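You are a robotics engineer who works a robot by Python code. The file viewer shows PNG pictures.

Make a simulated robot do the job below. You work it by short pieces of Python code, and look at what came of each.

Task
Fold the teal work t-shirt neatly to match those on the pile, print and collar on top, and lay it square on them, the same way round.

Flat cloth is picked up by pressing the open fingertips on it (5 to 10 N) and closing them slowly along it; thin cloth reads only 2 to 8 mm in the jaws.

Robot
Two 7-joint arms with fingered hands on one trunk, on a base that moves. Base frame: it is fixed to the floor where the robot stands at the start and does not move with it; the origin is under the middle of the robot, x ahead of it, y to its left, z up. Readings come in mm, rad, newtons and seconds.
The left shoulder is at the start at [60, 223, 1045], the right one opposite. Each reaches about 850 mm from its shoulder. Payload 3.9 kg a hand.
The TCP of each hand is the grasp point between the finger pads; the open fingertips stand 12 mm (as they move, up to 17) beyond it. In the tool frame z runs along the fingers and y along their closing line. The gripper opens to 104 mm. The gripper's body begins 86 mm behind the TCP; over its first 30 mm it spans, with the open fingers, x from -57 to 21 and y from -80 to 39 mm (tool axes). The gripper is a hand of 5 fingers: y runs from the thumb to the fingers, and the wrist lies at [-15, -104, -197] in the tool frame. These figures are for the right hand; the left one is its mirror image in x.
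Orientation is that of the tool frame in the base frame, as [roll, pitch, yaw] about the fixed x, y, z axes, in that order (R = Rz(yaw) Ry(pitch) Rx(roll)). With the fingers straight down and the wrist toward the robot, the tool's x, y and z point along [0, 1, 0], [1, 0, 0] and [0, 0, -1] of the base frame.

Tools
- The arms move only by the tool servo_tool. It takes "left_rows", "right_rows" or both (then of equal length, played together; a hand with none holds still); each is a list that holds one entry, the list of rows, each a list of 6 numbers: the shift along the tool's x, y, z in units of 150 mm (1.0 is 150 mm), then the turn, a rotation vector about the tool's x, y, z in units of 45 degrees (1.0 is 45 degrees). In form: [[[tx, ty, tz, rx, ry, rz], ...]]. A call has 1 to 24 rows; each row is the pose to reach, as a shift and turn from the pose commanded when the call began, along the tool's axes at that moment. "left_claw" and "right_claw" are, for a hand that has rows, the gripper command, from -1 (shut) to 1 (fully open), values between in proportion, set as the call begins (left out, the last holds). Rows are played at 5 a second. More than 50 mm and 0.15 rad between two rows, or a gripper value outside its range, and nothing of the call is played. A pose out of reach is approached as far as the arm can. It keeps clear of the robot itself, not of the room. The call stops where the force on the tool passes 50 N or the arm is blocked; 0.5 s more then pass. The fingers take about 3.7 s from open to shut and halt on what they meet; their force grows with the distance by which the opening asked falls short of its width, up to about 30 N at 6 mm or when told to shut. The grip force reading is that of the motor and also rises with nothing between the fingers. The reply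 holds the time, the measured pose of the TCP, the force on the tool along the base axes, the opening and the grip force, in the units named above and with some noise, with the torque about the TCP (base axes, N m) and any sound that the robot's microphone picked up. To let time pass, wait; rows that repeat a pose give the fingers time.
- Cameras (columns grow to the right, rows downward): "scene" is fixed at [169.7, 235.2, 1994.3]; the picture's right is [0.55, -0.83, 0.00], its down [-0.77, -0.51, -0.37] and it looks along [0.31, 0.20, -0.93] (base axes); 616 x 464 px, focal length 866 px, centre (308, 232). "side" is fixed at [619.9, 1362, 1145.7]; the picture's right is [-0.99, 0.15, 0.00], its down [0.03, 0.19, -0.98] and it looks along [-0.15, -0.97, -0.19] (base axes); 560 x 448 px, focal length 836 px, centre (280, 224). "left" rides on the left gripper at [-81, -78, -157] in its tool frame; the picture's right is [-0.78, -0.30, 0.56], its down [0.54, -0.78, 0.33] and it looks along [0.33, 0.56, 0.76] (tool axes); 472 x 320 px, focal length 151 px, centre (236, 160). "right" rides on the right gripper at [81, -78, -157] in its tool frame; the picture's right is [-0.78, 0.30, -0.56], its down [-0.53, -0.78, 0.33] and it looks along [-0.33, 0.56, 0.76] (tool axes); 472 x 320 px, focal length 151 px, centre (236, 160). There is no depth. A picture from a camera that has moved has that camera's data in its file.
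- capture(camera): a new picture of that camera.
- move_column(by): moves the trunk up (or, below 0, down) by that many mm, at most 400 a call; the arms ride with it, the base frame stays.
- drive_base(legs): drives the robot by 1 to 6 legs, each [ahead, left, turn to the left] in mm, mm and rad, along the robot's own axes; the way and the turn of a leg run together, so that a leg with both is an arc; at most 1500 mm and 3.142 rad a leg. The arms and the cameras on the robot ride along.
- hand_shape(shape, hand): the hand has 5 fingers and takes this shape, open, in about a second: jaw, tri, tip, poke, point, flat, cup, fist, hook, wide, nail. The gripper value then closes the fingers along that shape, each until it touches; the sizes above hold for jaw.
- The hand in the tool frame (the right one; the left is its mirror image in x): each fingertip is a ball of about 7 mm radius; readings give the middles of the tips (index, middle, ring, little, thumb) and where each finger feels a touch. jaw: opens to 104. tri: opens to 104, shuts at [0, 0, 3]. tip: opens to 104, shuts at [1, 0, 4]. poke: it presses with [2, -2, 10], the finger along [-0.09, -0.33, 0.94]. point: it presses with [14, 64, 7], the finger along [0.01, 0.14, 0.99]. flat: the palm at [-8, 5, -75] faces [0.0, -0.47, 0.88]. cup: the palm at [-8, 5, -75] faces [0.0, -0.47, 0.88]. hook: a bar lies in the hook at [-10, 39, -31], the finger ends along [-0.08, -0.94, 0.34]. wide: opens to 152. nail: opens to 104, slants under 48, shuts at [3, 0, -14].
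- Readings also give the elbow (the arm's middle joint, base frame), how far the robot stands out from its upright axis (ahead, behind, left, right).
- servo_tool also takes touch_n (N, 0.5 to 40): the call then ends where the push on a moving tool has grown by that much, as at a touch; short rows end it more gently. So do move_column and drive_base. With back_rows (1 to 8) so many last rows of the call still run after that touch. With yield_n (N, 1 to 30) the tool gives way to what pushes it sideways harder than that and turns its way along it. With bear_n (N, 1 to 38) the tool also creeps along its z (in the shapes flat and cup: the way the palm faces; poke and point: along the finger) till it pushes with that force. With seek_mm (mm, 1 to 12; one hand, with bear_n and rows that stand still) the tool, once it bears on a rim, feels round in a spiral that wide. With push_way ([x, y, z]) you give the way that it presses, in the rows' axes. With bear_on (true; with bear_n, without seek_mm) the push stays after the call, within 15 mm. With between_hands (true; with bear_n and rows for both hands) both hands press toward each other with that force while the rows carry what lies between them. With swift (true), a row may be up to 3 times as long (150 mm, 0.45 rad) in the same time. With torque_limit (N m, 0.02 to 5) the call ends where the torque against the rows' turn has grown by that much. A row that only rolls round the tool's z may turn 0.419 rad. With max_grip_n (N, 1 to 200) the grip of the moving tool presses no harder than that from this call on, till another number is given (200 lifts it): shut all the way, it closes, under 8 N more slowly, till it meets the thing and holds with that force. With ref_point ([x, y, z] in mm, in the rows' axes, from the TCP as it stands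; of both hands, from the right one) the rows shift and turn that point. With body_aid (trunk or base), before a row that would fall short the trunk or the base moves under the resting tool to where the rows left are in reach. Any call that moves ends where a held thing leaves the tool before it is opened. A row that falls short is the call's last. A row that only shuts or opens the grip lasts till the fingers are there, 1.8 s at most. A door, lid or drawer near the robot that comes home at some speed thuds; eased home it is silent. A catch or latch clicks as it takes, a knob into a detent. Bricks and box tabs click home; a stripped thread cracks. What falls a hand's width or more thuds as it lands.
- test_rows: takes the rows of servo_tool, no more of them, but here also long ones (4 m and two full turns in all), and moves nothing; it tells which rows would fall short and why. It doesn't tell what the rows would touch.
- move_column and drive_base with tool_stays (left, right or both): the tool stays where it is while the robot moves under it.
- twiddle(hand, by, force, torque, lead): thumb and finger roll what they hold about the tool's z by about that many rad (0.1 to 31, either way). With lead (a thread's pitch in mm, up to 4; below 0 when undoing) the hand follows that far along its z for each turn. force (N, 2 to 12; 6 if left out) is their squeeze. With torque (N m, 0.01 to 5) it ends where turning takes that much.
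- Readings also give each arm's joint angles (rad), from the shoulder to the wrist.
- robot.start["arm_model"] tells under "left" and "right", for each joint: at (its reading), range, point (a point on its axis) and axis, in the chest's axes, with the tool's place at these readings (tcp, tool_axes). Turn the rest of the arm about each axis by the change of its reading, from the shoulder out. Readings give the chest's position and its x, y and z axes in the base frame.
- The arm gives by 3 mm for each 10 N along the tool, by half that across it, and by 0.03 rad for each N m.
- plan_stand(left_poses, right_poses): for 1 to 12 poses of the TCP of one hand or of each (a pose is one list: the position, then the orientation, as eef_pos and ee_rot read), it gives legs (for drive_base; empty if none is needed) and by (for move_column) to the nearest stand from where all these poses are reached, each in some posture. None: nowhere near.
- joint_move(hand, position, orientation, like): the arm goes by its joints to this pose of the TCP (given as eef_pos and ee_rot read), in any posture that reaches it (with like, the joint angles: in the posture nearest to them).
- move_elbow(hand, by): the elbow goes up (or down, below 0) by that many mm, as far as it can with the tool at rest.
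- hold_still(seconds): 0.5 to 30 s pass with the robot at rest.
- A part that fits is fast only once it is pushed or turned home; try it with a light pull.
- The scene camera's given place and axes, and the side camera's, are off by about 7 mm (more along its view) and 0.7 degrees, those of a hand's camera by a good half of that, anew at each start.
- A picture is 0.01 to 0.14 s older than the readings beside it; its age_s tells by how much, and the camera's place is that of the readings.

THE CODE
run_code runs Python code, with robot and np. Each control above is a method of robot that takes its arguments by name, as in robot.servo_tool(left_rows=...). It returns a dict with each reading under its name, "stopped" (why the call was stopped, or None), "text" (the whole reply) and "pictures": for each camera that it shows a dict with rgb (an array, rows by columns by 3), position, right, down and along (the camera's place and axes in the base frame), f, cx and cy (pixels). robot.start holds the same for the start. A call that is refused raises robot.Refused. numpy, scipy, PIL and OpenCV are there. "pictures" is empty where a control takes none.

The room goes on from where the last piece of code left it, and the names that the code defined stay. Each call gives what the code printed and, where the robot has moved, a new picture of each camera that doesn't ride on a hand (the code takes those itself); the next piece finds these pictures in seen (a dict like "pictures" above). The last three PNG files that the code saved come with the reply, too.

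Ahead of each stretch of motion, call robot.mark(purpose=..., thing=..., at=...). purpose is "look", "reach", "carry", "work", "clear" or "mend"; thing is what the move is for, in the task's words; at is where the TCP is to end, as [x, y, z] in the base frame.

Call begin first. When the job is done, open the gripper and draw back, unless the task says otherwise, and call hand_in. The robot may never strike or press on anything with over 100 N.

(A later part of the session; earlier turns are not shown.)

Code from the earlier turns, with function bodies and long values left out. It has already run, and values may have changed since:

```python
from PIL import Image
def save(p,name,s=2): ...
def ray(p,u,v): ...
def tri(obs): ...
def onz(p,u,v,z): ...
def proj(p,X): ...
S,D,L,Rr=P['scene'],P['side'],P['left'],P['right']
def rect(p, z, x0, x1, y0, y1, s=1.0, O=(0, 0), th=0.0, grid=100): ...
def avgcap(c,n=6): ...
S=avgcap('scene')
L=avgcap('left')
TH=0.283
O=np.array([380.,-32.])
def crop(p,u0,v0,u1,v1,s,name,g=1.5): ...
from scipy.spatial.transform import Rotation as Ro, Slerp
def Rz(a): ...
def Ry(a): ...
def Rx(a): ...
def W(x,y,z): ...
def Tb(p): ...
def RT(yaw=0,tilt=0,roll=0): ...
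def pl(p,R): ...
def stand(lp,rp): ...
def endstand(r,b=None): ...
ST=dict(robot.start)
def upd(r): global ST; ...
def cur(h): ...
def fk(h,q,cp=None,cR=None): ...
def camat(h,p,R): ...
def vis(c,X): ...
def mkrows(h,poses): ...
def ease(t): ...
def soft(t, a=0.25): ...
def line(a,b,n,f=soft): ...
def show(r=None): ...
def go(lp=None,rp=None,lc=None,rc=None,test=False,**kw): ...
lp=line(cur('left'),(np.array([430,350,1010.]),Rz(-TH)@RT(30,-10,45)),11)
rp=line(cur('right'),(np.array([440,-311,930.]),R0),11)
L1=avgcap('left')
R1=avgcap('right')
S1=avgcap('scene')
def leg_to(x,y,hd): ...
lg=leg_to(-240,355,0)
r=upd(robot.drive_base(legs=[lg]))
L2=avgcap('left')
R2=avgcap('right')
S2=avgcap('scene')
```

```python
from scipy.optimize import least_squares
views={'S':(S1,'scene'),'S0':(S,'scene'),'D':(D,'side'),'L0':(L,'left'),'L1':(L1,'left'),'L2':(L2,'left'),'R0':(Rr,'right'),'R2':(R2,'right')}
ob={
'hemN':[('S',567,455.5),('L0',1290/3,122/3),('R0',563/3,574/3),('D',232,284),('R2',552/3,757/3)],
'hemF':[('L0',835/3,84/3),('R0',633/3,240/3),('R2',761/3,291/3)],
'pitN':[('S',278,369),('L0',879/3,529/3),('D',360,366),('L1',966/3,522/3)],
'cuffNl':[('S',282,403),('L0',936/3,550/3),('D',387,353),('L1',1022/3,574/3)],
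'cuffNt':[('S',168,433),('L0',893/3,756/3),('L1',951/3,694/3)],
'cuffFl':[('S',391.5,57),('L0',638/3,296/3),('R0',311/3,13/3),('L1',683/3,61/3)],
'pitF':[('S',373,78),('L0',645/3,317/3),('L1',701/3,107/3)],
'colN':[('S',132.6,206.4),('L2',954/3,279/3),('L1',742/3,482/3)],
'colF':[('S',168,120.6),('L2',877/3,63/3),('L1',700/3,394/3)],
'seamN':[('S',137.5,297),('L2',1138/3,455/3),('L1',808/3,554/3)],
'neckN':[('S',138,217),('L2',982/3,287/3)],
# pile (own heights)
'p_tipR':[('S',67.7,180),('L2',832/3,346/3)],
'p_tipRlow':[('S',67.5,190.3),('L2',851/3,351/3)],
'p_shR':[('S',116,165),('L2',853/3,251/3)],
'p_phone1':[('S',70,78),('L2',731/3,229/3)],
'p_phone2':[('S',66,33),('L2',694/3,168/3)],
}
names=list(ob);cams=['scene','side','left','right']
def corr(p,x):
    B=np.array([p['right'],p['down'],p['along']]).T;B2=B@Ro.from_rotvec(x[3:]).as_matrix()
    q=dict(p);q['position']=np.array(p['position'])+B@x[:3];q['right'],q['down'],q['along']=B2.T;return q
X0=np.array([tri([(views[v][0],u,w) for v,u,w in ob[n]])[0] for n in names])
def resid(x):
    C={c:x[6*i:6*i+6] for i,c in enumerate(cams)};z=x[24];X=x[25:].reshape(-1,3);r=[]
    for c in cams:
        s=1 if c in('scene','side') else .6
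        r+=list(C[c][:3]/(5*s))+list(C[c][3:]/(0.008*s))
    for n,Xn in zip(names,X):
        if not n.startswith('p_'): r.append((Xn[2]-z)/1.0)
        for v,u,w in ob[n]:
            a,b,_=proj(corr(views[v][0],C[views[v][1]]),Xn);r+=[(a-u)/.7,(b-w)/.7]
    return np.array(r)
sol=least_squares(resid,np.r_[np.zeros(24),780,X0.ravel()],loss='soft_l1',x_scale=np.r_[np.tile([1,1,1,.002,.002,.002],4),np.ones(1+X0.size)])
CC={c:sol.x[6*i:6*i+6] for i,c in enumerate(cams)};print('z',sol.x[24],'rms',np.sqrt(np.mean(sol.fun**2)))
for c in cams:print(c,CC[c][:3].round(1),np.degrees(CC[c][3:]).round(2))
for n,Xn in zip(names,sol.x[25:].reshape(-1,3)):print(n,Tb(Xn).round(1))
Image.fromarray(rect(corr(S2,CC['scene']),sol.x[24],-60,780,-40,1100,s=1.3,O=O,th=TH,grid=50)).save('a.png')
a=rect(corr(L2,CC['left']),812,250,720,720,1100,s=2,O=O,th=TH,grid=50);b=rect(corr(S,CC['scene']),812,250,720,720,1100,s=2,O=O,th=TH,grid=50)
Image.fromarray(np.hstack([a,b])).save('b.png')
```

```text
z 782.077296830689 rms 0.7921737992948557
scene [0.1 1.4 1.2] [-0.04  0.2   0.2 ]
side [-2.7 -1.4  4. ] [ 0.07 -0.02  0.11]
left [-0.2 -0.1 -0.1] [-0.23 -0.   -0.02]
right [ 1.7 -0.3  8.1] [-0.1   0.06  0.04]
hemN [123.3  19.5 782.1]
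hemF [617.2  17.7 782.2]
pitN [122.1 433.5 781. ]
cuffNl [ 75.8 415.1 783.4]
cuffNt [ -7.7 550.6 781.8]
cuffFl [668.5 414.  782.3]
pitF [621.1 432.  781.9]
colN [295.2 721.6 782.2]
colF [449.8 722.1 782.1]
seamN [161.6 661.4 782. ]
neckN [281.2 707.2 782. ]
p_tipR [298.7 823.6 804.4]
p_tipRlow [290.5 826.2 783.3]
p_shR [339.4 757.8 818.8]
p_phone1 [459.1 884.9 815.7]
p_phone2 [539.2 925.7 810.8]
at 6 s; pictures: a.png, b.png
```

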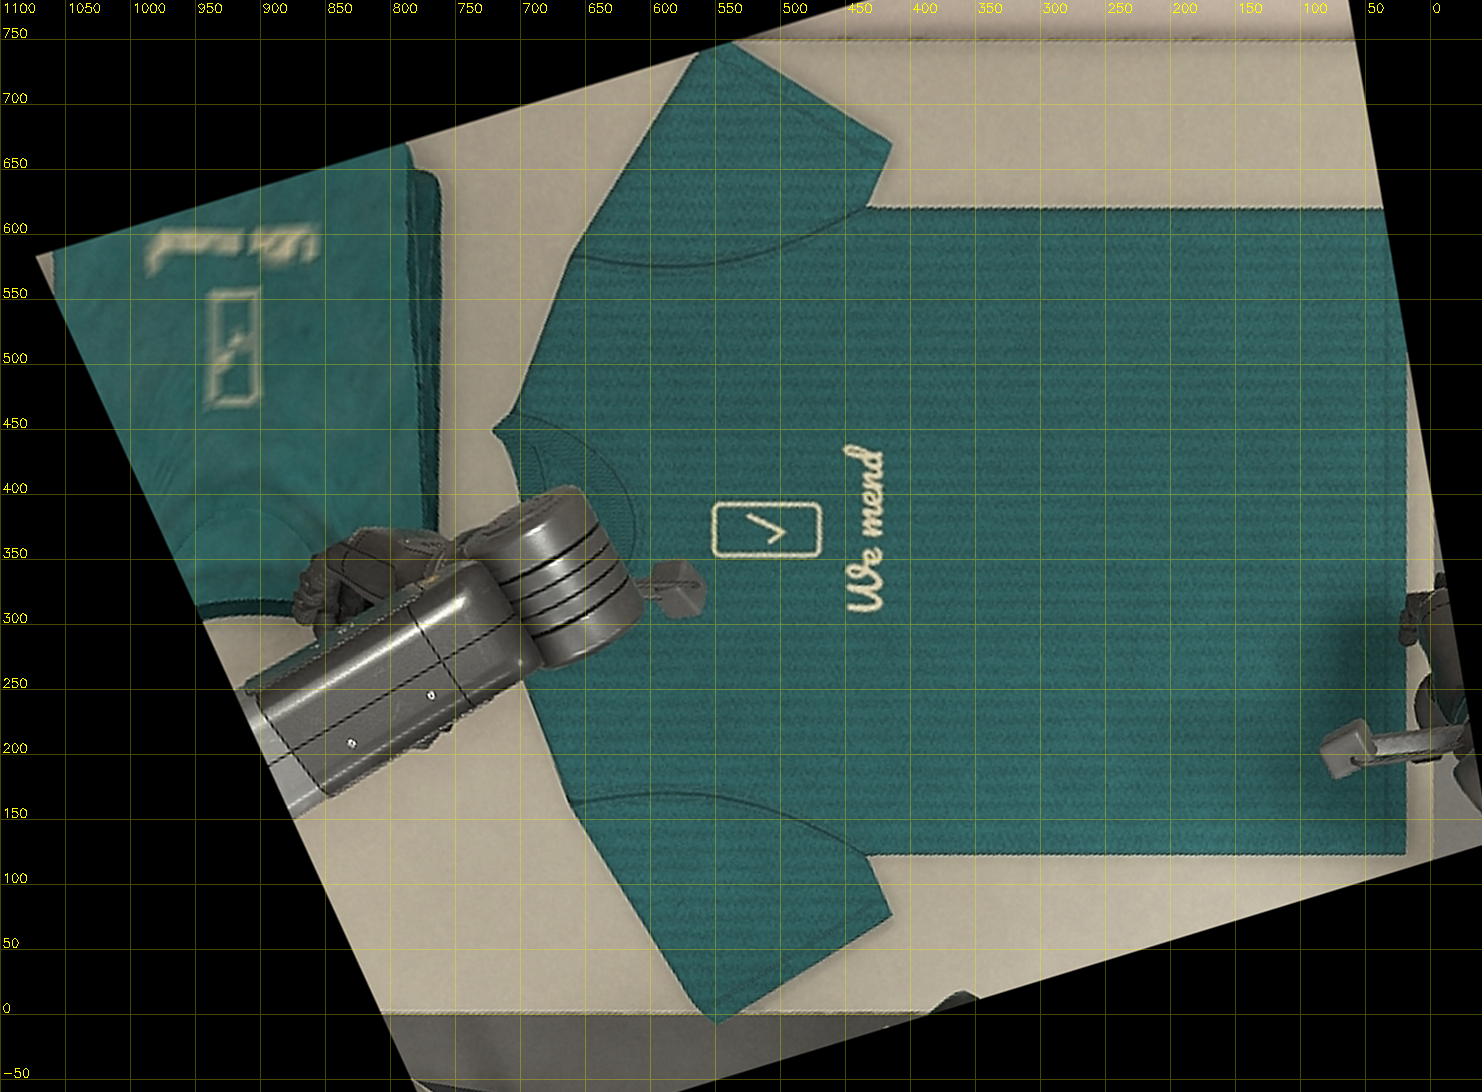

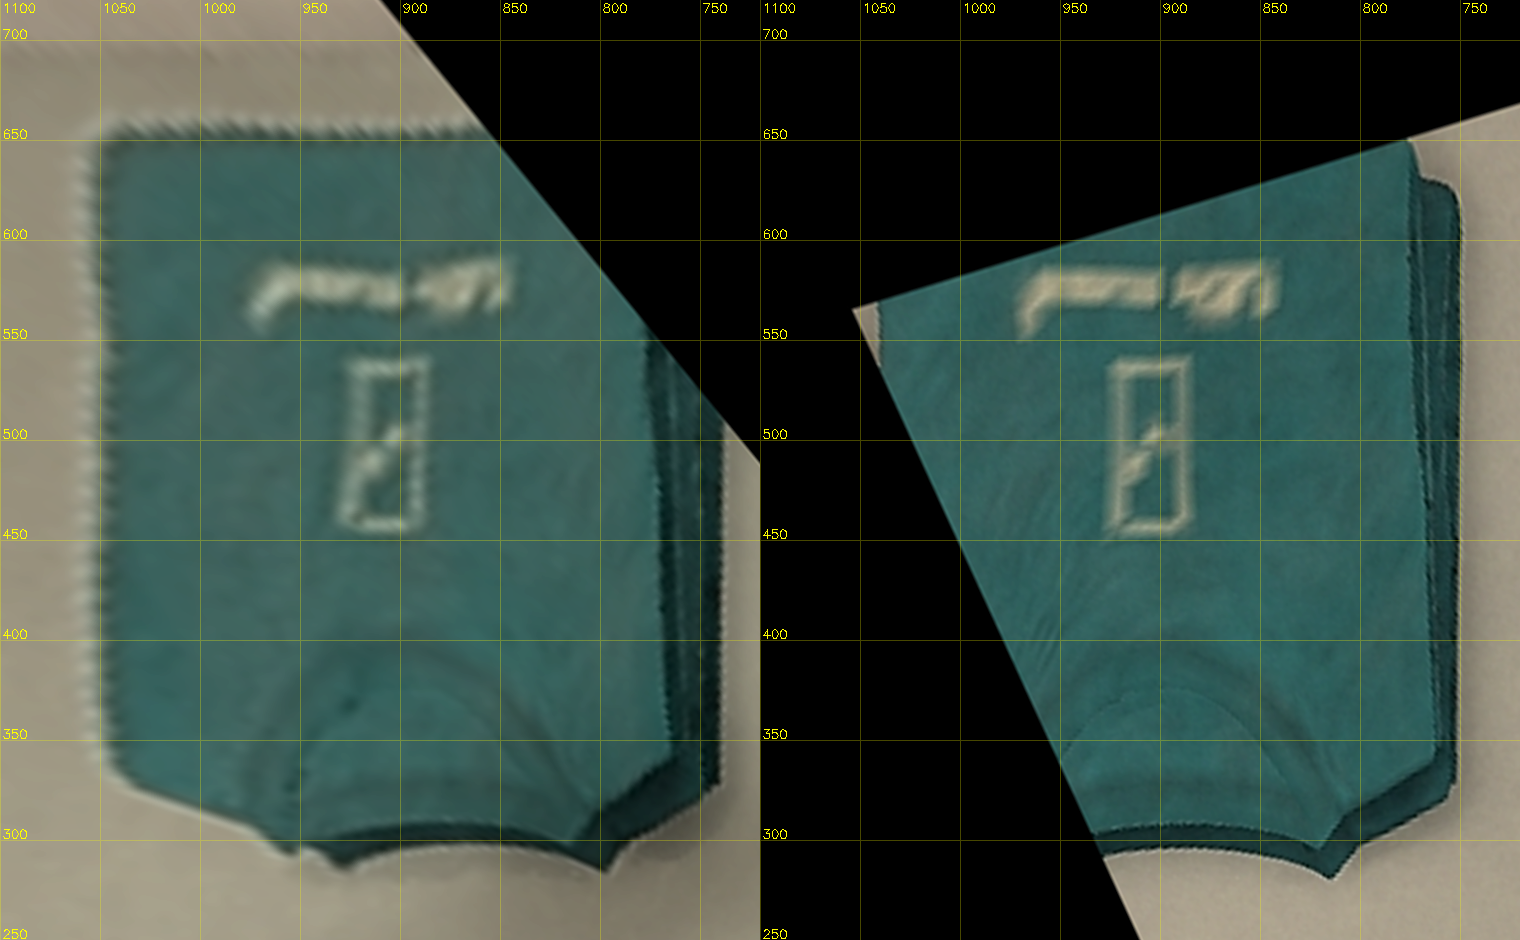

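```python
def cap(c,n=4): return corr(avgcap(c,n),CC[c])
def spline(keys,n,f=soft,w=None):
    # keys: list of (p,R); smooth path through them, n rows, by arc length
    from scipy.interpolate import PchipInterpolator
    Pk=np.array([k[0] for k in keys],float);Rk=Ro.from_matrix([k[1] for k in keys])
    d=np.maximum(np.linalg.norm(np.diff(Pk,axis=0),axis=1),(Rk[:-1].inv()*Rk[1:]).magnitude()*330) if w is None else np.array(w,float)
    s=np.r_[0,np.cumsum(d+1e-6)];s/=s[-1];I=PchipInterpolator(s,Pk);sl=Slerp(s,Rk)
    ts=[min(1,f((i+1)/n)) for i in range(n)]
    return [(I(t),sl(t).as_matrix()) for t in ts]
XN=234.5;YL=655;YR=45
lp=spline([cur('left'),(W(XN,YL,850),RT()),(W(XN,YL,804),RT())],12)
rp=spline([cur('right'),(W(XN,YR,850),RT()),(W(XN,YR,804),RT())],12)
r=go(lp,rp,test=True)
if r['text'].startswith('every'):
    robot.mark(purpose='reach',thing='teal work t-shirt, near fold line',at=[float(v) for v in W(XN,YL,792)])
    r=go(lp,rp);show();print(ST['left_fingertips'],ST['right_fingertips'])
    L3=cap('left');R3=cap('right')
    crop(L3,0,0,472,320,3,'a.png',1.3);crop(R3,0,0,472,320,3,'b.png',1.3)
    Image.fromarray(np.hstack([rect(L3,782,100,480,450,830,s=2,O=O,th=TH,grid=50),rect(R3,782,100,480,-100,280,s=2,O=O,th=TH,grid=50)])).save('c.png')
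```

```text
every row is in reach
left fingertips at the last pose, as now bent (base frame): [[461.0, 668.0, 800.0], [456.0, 684.0, 800.0], [453.0, 700.0, 804.0], [450.0, 716.0, 816.0], [385.0, 652.0, 801.0]]
right fingertips at the last pose, as now bent (base frame): [[628.0, 93.0, 800.0], [632.0, 77.0, 800.0], [638.0, 62.0, 804.0], [644.0, 48.0, 816.0], [555.0, 66.0, 801.0]]
t 9.1 stopped: None
left T [234.4 655.7 803.4] yaw,tilt,roll [-0.1 -0.3  0.1] F [ 0.3 -0.1  0. ] gap 63.7 grip 0.1 elbow [ -66.  878. 1102.] q [-0.84  1.94  0.77  2.18  0.94 -0.9   1.2 ]
right T [235.   45.5 804.2] yaw,tilt,roll [0.1 0.1 0.1] F [-0.1 -0.2 -0.1] gap 63.5 grip 0.0 elbow [ -82. -183. 1043.] q [ 1.77  1.35 -1.75  2.19 -2.21  1.05 -2.1 ]
base T [-237.  353.] 0.9 chest [-218.  353. 1051.] pitch 10.1 trunk [-170.0, 221.0]
[[-6.4, 37.5, 4.1], [11.0, 37.9, 3.8], [27.2, 39.1, -0.5], [42.8, 40.9, -12.8], [-0.2, -39.3, 3.7]] [[5.6, 37.3, 3.6], [-11.8, 38.5, 4.0], [-27.1, 38.9, 0.0], [-41.3, 41.5, -12.6], [0.1, -39.1, 2.9]]
at 9 s; pictures: scene, side, a.png, b.png, c.png
```

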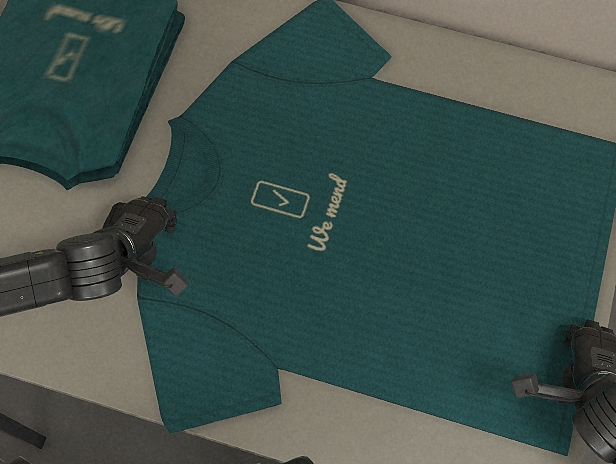

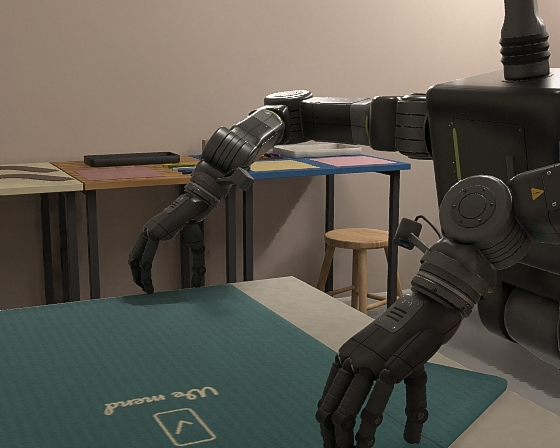

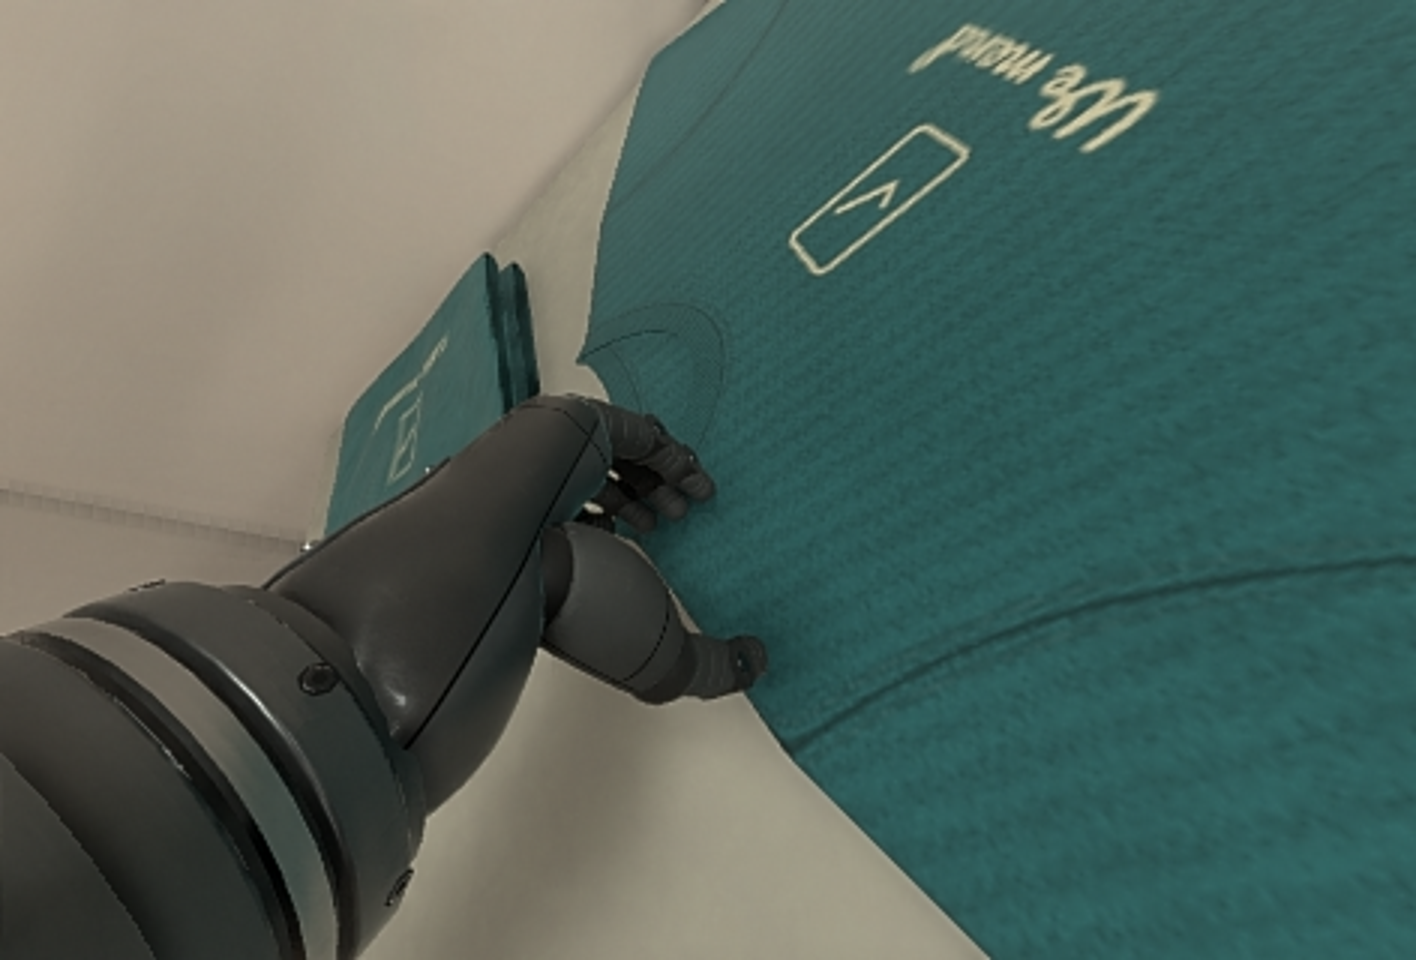

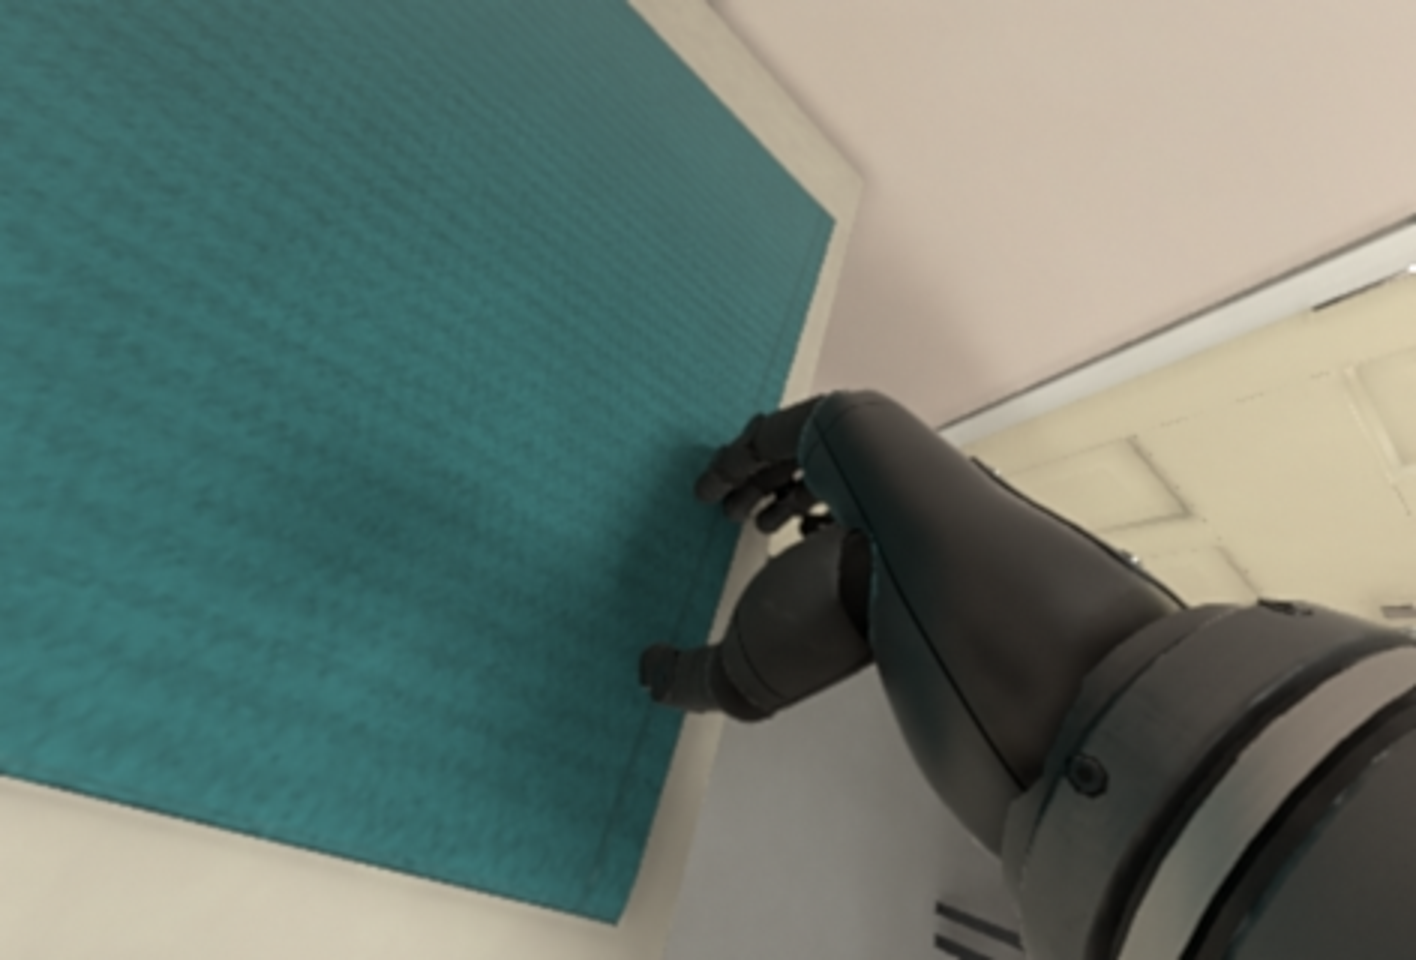

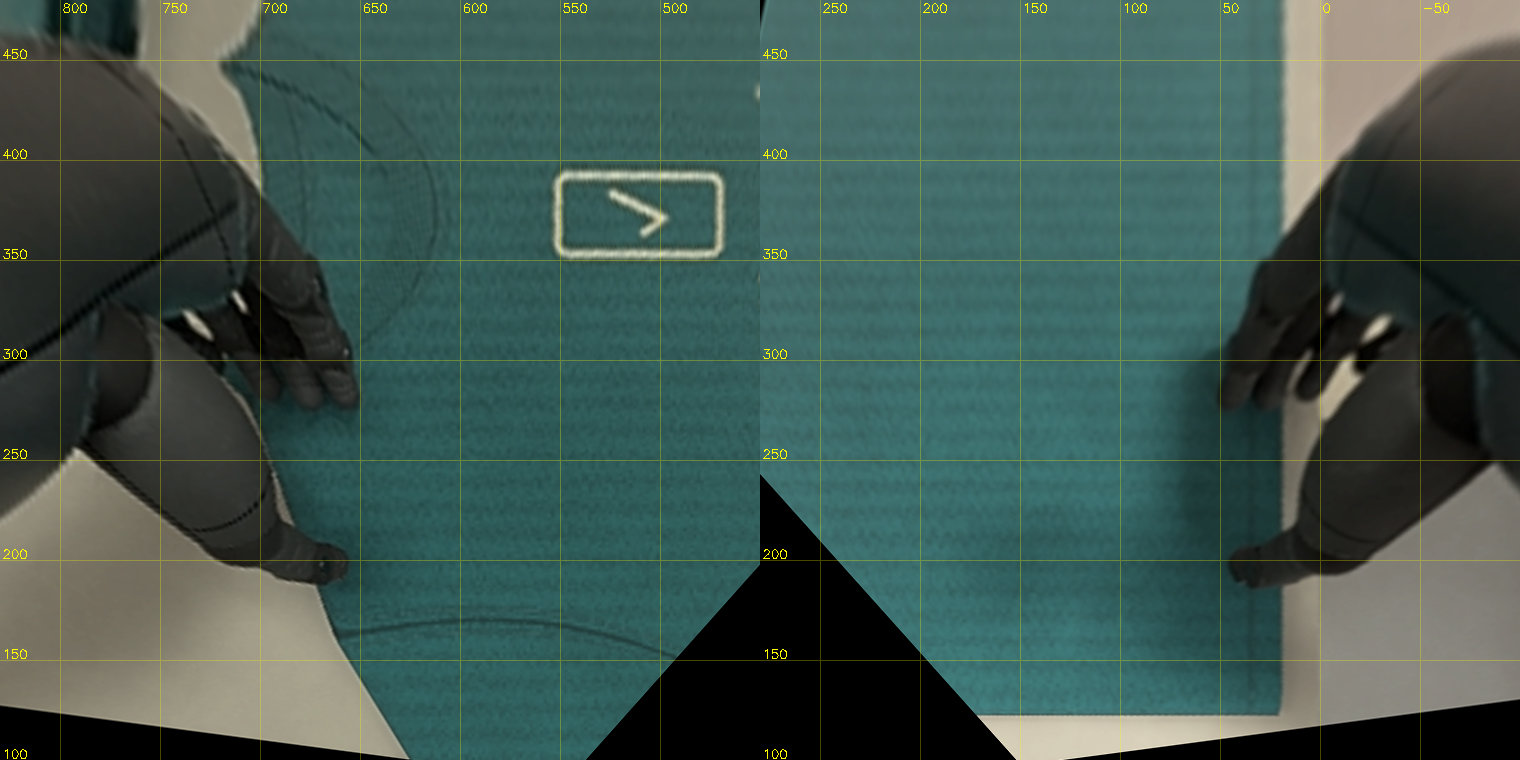

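```python
Z6=[0.]*6
robot.mark(purpose='work',thing='teal work t-shirt, pinch the near fold line',at=[float(v) for v in W(XN,YL,791)])
r=upd(robot.servo_tool(left_rows=[[Z6]*6],right_rows=[[Z6]*6],bear_n=7));print(r['text']);show()
```

```text
time: 10.8
left_eef_pos: [422.6, 663.3, 792.5]
left_ee_rot: [3.135, -0.005, 1.852]
left_wrist_force: [-0.7, 0.3, 6.3]
left_mean force: [-0.14, 0.27, 2.91]
left_wrist_torque: [0.11, -0.13, 0.04]
left_finger_gap: 60.6
left_gripper_force: 0.1
left_shape: jaw
left_fingertips: [[-6.4, 37.5, 4.1], [11.0, 37.9, 3.8], [27.2, 39.1, -0.5], [42.8, 40.9, -12.8], [-0.2, -39.8, 2.6]]
left_joint angles: [-0.871, 1.95, 0.759, 2.171, 0.881, -0.88, 1.243]
left_elbow: [75.0, 793.0, 1099.0]
right_eef_pos: [592.3, 77.7, 792.9]
right_ee_rot: [3.136, -0.002, 1.857]
right_wrist_force: [0.7, 0.2, 7.5]
right_mean force: [0.17, 0.06, 2.81]
right_wrist_torque: [-0.04, 0.09, 0.01]
right_finger_gap: 62.7
right_gripper_force: 0.1
right_shape: jaw
right_fingertips: [[5.6, 37.3, 3.6], [-11.8, 38.5, 4.0], [-27.1, 38.9, 0.0], [-41.3, 41.5, -12.6], [0.1, -39.1, 2.9]]
right_joint angles: [1.737, 1.34, -1.758, 2.18, -2.248, 1.025, -2.082]
right_elbow: [354.0, -230.0, 1040.0]
left joints allow a turn about the tool's z of: [0.524, -2.094]
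right joints allow a turn about the tool's z of: [5.585, -0.524]
trunk travel left (down, up): [-170.0, 221.0]
robot x, y, heading: [53.6, 240.5, 0.298]
stands out: [550.0, 430.0, 600.0, 610.0]
chest position: [70.4, 246.1, 1050.9]
chest axes: [[0.9425, 0.285, -0.1746], [-0.2895, 0.9572, -0.0002], [0.1671, 0.0507, 0.9846]]
t 10.8 stopped: None
left T [235.1 655.7 792.5] yaw,tilt,roll [-0.1  0.4  0.3] F [-0.6  0.5  6.3] gap 60.6 grip 0.1 elbow [ -62.  877. 1099.] q [-0.87  1.95  0.76  2.17  0.88 -0.88  1.24]
right T [234.5  46.1 792.9] yaw,tilt,roll [0.2 0.3 0.1] F [ 0.7 -0.   7.5] gap 62.7 grip 0.1 elbow [ -80. -183. 1040.] q [ 1.74  1.34 -1.76  2.18 -2.25  1.02 -2.08]
base T [-237.  353.] 0.9 chest [-220.  353. 1051.] pitch 10.1 trunk [-170.0, 221.0]
at 11 s; pictures: scene, side
```

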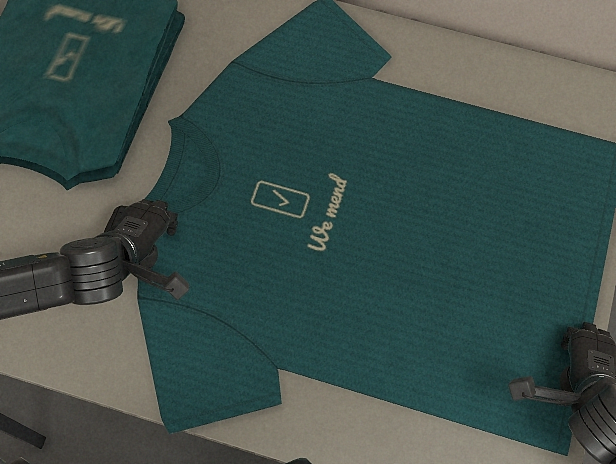

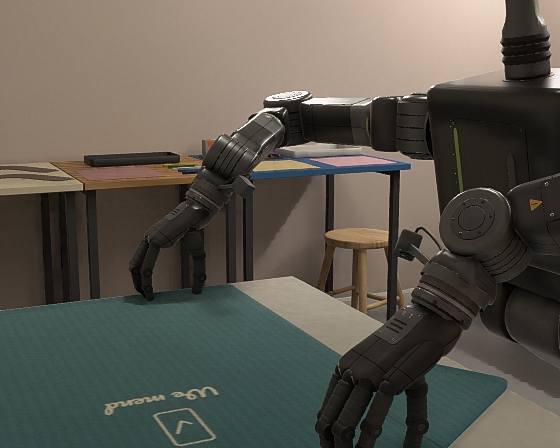

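```python
r=upd(robot.servo_tool(left_rows=[[Z6]*13],right_rows=[[Z6]*13],left_claw=-1,right_claw=-1,bear_n=7));print(r['text']);show()
def hands(n=3):
    global Lc,Rc
    Lc=cap('left',n);Rc=cap('right',n)
    crop(Lc,0,0,472,320,3,'l.png',1.5);crop(Rc,0,0,472,320,3,'r.png',1.5)
hands()
```

```text
time: 16.9
left_eef_pos: [422.3, 662.6, 794.2]
left_ee_rot: [3.136, -0.003, 1.852]
left_wrist_force: [0.1, -0.8, 8.0]
left_mean force: [0.01, -1.18, 7.0]
left_wrist_torque: [0.02, 0.01, 0.01]
left_finger_gap: 0.0
left_gripper_force: 30.1
left_shape: jaw
left_fingertips: [[-5.6, 5.5, 5.1], [12.9, 5.2, 5.0], [27.8, 0.7, 0.2], [43.5, 1.5, -11.5], [0.7, -11.2, 3.9]]
left_joint angles: [-0.866, 1.948, 0.757, 2.173, 0.892, -0.881, 1.236]
left_elbow: [74.0, 793.0, 1099.0]
right_eef_pos: [592.0, 77.5, 794.1]
right_ee_rot: [3.136, -0.002, 1.855]
right_wrist_force: [0.2, 0.5, 5.4]
right_mean force: [-0.79, -0.33, 7.18]
right_wrist_torque: [-0.03, -0.03, -0.05]
right_finger_gap: 0.0
right_gripper_force: 29.7
right_shape: jaw
right_fingertips: [[7.5, 2.9, 4.5], [-7.2, 4.2, 5.0], [-27.3, 0.1, -0.7], [-42.3, 1.5, -12.1], [-0.6, -11.3, 4.1]]
right_joint angles: [1.738, 1.342, -1.752, 2.183, -2.246, 1.03, -2.082]
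right_elbow: [354.0, -230.0, 1040.0]
left joints allow a turn about the tool's z of: [0.524, -2.094]
right joints allow a turn about the tool's z of: [5.585, -0.524]
trunk travel left (down, up): [-170.0, 221.0]
robot x, y, heading: [53.6, 240.5, 0.298]
stands out: [520.0, 430.0, 600.0, 610.0]
chest position: [70.6, 245.7, 1050.8]
chest axes: [[0.9424, 0.285, -0.1747], [-0.2895, 0.9572, 0.0002], [0.1673, 0.0504, 0.9846]]
t 16.9 stopped: None
left T [234.6 655.2 794.2] yaw,tilt,roll [-0.1  0.3  0.2] F [-0.1 -0.8  8. ] gap 0.0 grip 30.1 elbow [ -63.  878. 1099.] q [-0.87  1.95  0.76  2.17  0.89 -0.88  1.24]
right T [234.1  45.9 794.1] yaw,tilt,roll [0.1 0.3 0.1] F [0.3 0.4 5.4] gap 0.0 grip 29.7 elbow [ -80. -183. 1040.] q [ 1.74  1.34 -1.75  2.18 -2.25  1.03 -2.08]
base T [-237.  353.] 0.9 chest [-220.  353. 1051.] pitch 10.1 trunk [-170.0, 221.0]
at 17 s; pictures: scene, side, l.png, r.png
```

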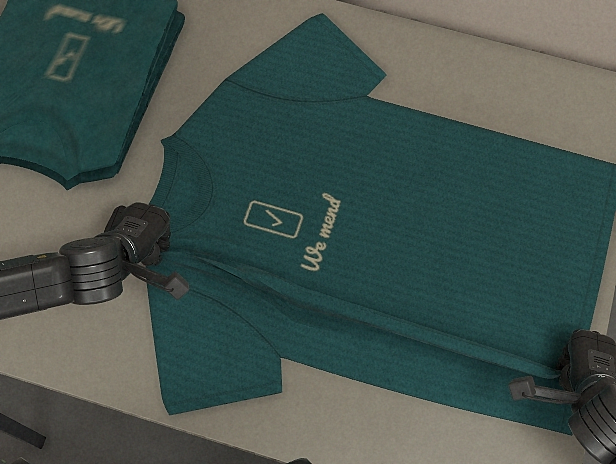

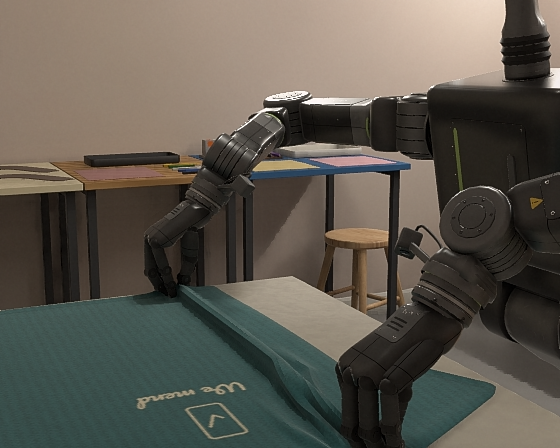

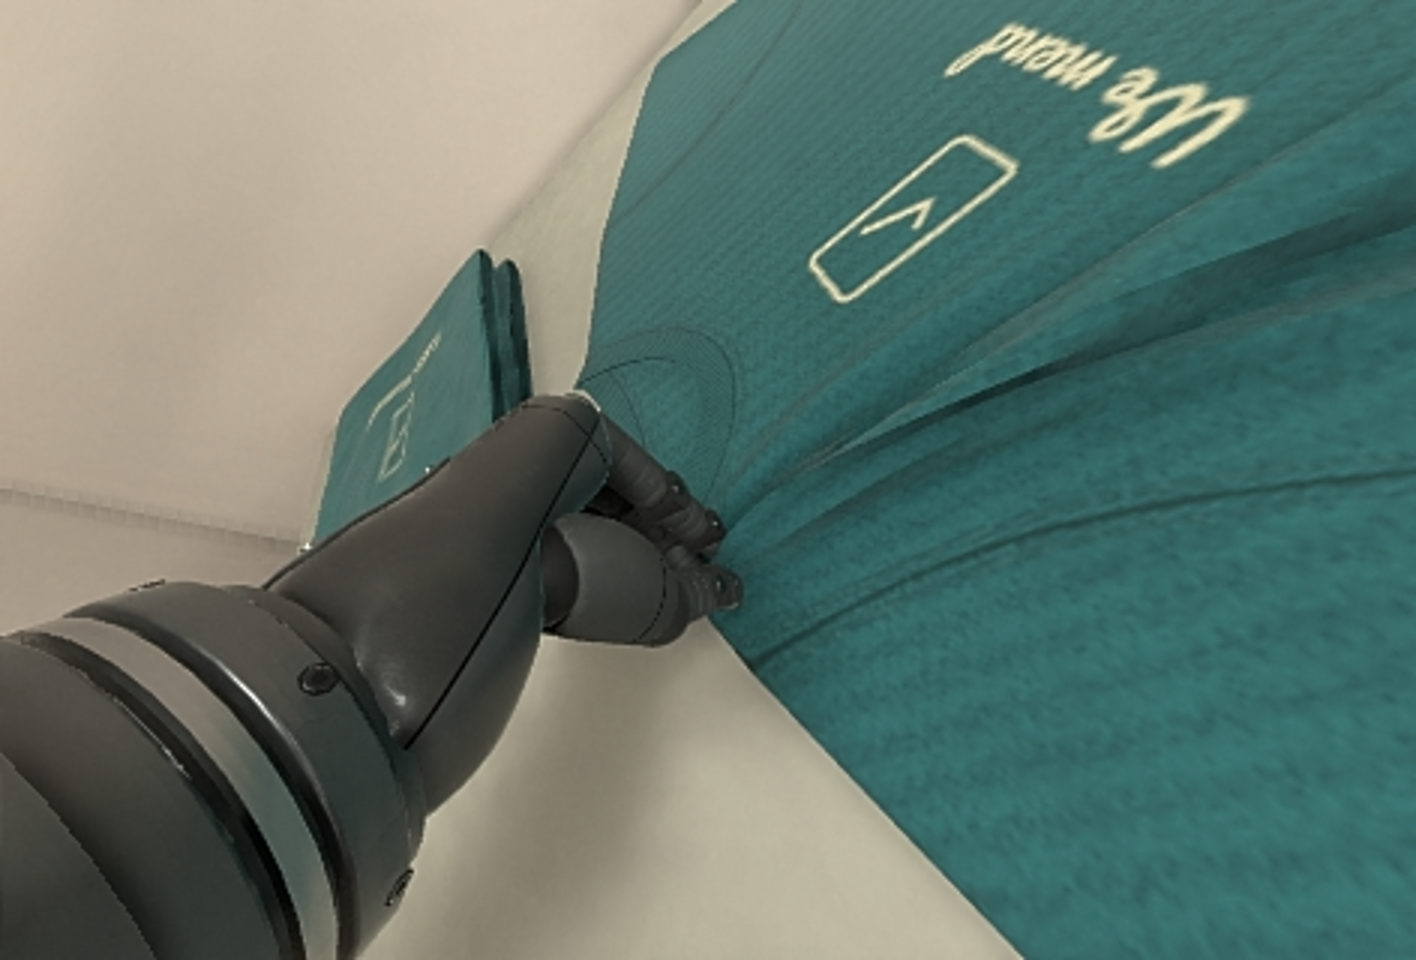

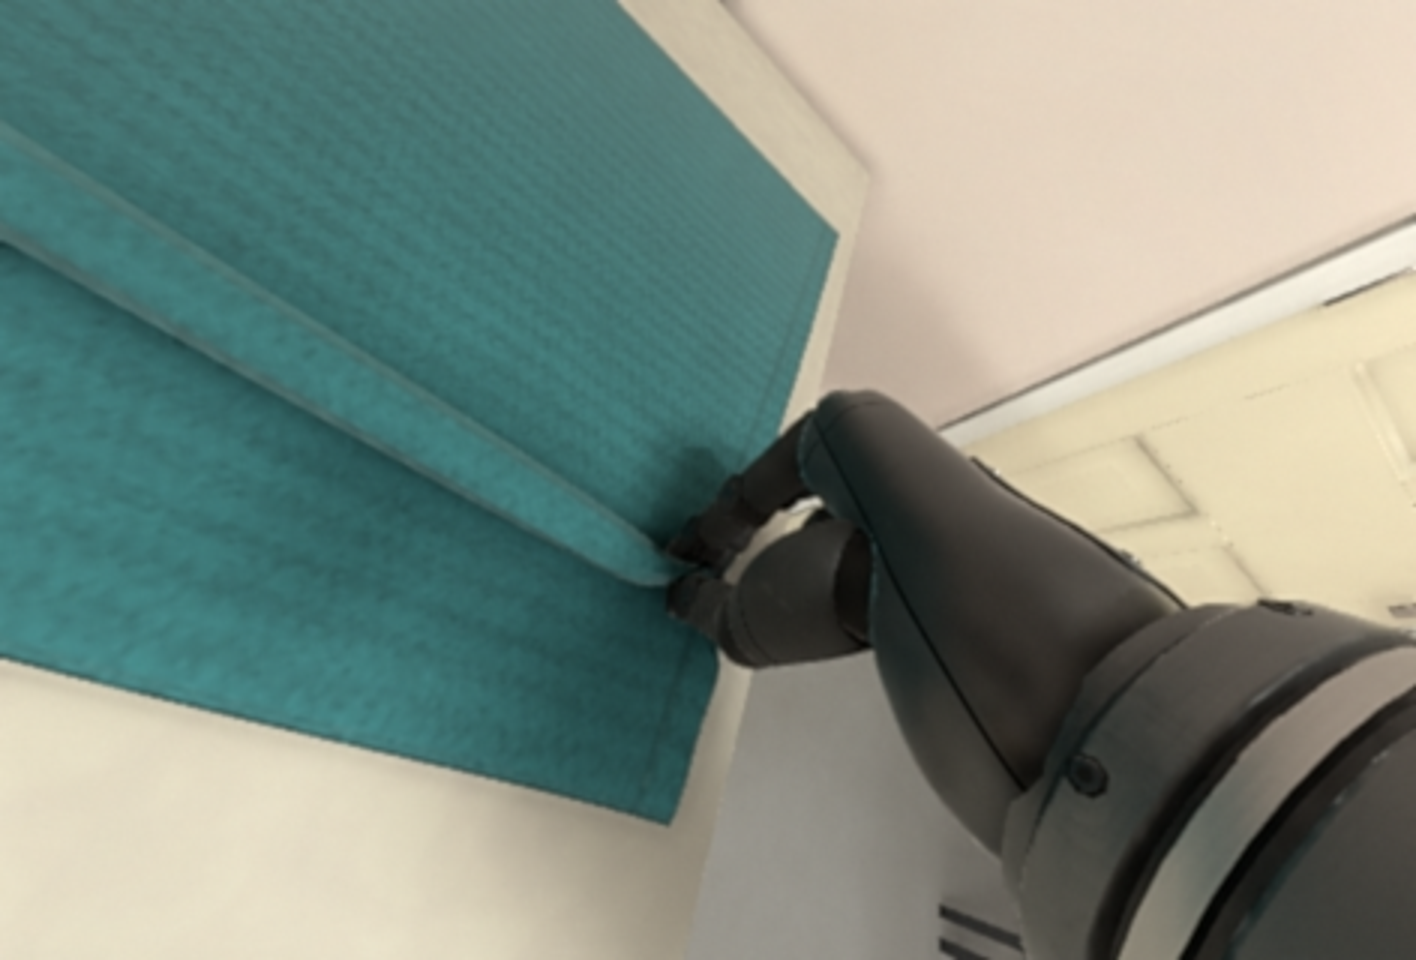

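```python
robot.mark(purpose='work',thing='teal work t-shirt, fold the near side under',at=[float(v) for v in W(460,YL+4,1050)])
lp=spline([cur('left'),(W(XN+8,YL+2,825),RT()),(W(XN+60,YL+4,890),RT())],6)
rp=spline([cur('right'),(W(XN+8,YR-2,825),RT()),(W(XN+60,YR-4,890),RT())],6)
r=go(lp,rp);show();hands()
```

```text
t 19.2 stopped: None
left T [294.7 659.5 885.4] yaw,tilt,roll [ 0.  -0.1 -0.3] F [-0.1 -1.5 -0.4] gap 0.0 grip 29.6 elbow [ -45.  858. 1144.] q [-0.7   2.08  0.82  1.95  1.3  -0.91  0.96]
right T [296.1  40.2 885.7] yaw,tilt,roll [ 0.1 -0.2  0. ] F [-0.2  1.5 -0.4] gap 0.0 grip 30.7 elbow [ -43. -168. 1062.] q [ 1.88  1.21 -1.6   1.96 -1.95  1.18 -2.31]
base T [-237.  353.] 0.9 chest [-218.  353. 1051.] pitch 10.2 trunk [-170.0, 221.0]
at 19 s; pictures: scene, side, l.png, r.png
```

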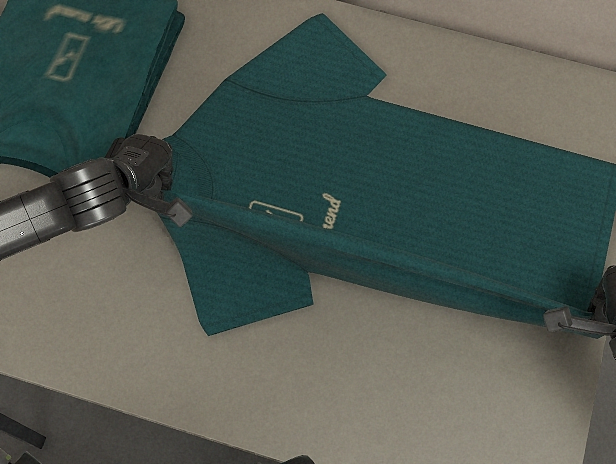

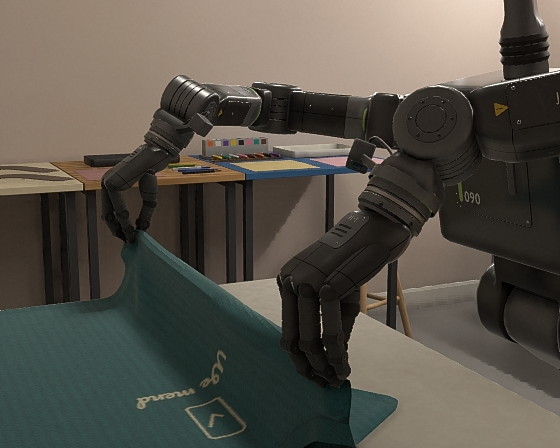

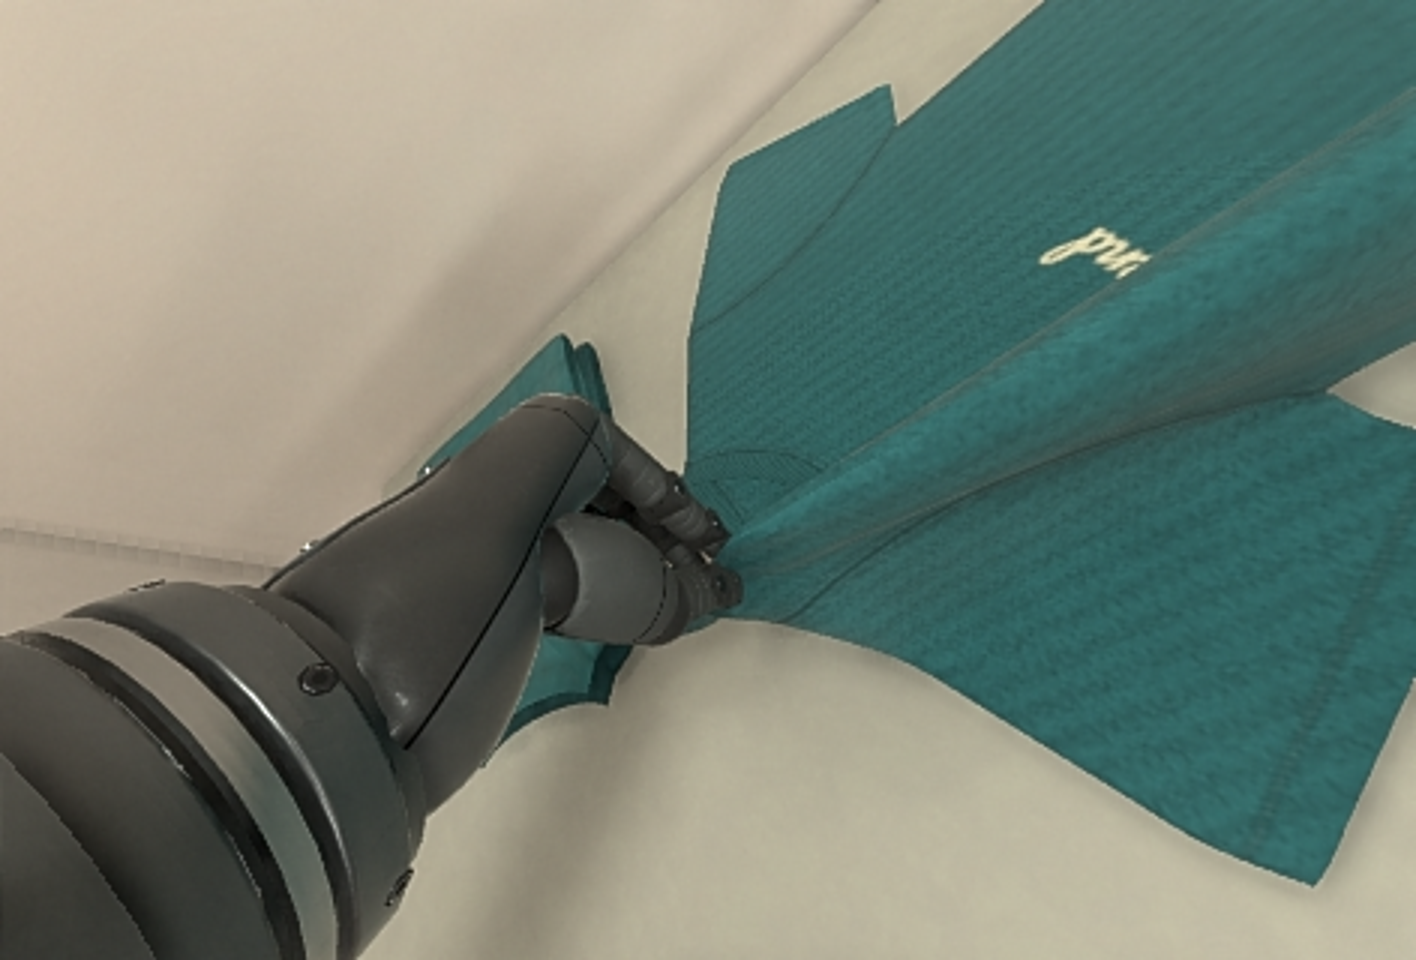

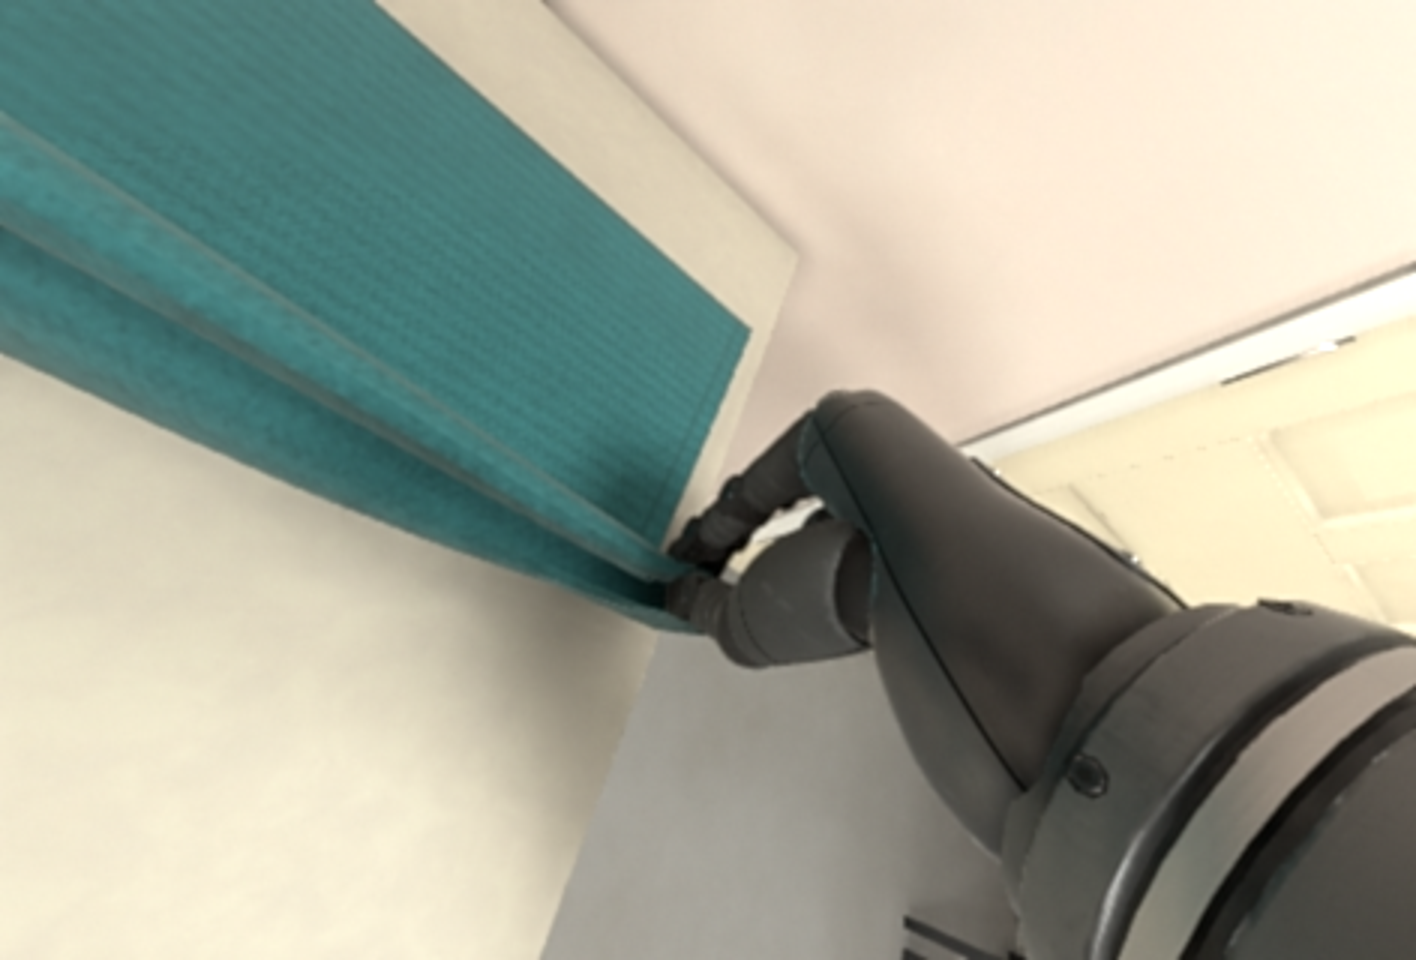

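```python
lp=spline([cur('left'),(W(380,YL+5,985),RT()),(W(445,YL+5,1035),RT())],9)
rp=spline([cur('right'),(W(380,YR-5,985),RT()),(W(445,YR-5,1035),RT())],9)
r=go(lp,rp,test=True)
if r['text'].startswith('every'):
    r=go(lp,rp);show();hands()
```

```text
every row is in reach
left fingertips at the last pose, as now bent (base frame): [[631.0, 722.0, 1029.0], [626.0, 739.0, 1029.0], [616.0, 753.0, 1034.0], [614.0, 768.0, 1046.0], [615.0, 723.0, 1030.0]]
right fingertips at the last pose, as now bent (base frame): [[796.0, 138.0, 1031.0], [803.0, 126.0, 1030.0], [804.0, 104.0, 1035.0], [810.0, 90.0, 1047.0], [784.0, 128.0, 1031.0]]
t 21.5 stopped: None
left T [ 445.9  659.5 1034.4] yaw,tilt,roll [-0.1 -0.3  0.1] F [-0.1 -1.6 -0.6] gap 0.0 grip 30.0 elbow [  50.  755. 1193.] q [-0.79  2.52  1.04  1.06  1.84 -1.07  0.38]
right T [ 444.7   39.8 1034.3] yaw,tilt,roll [ 0.1 -0.2  0. ] F [-0.   1.7 -0.5] gap 0.0 grip 30.0 elbow [  70.  -68. 1127.] q [ 2.07  0.72 -1.5   1.09 -1.72  1.33 -2.75]
base T [-237.  353.] 0.9 chest [-216.  353. 1050.] pitch 10.3 trunk [-170.0, 221.0]
at 22 s; pictures: scene, side, l.png, r.png
```

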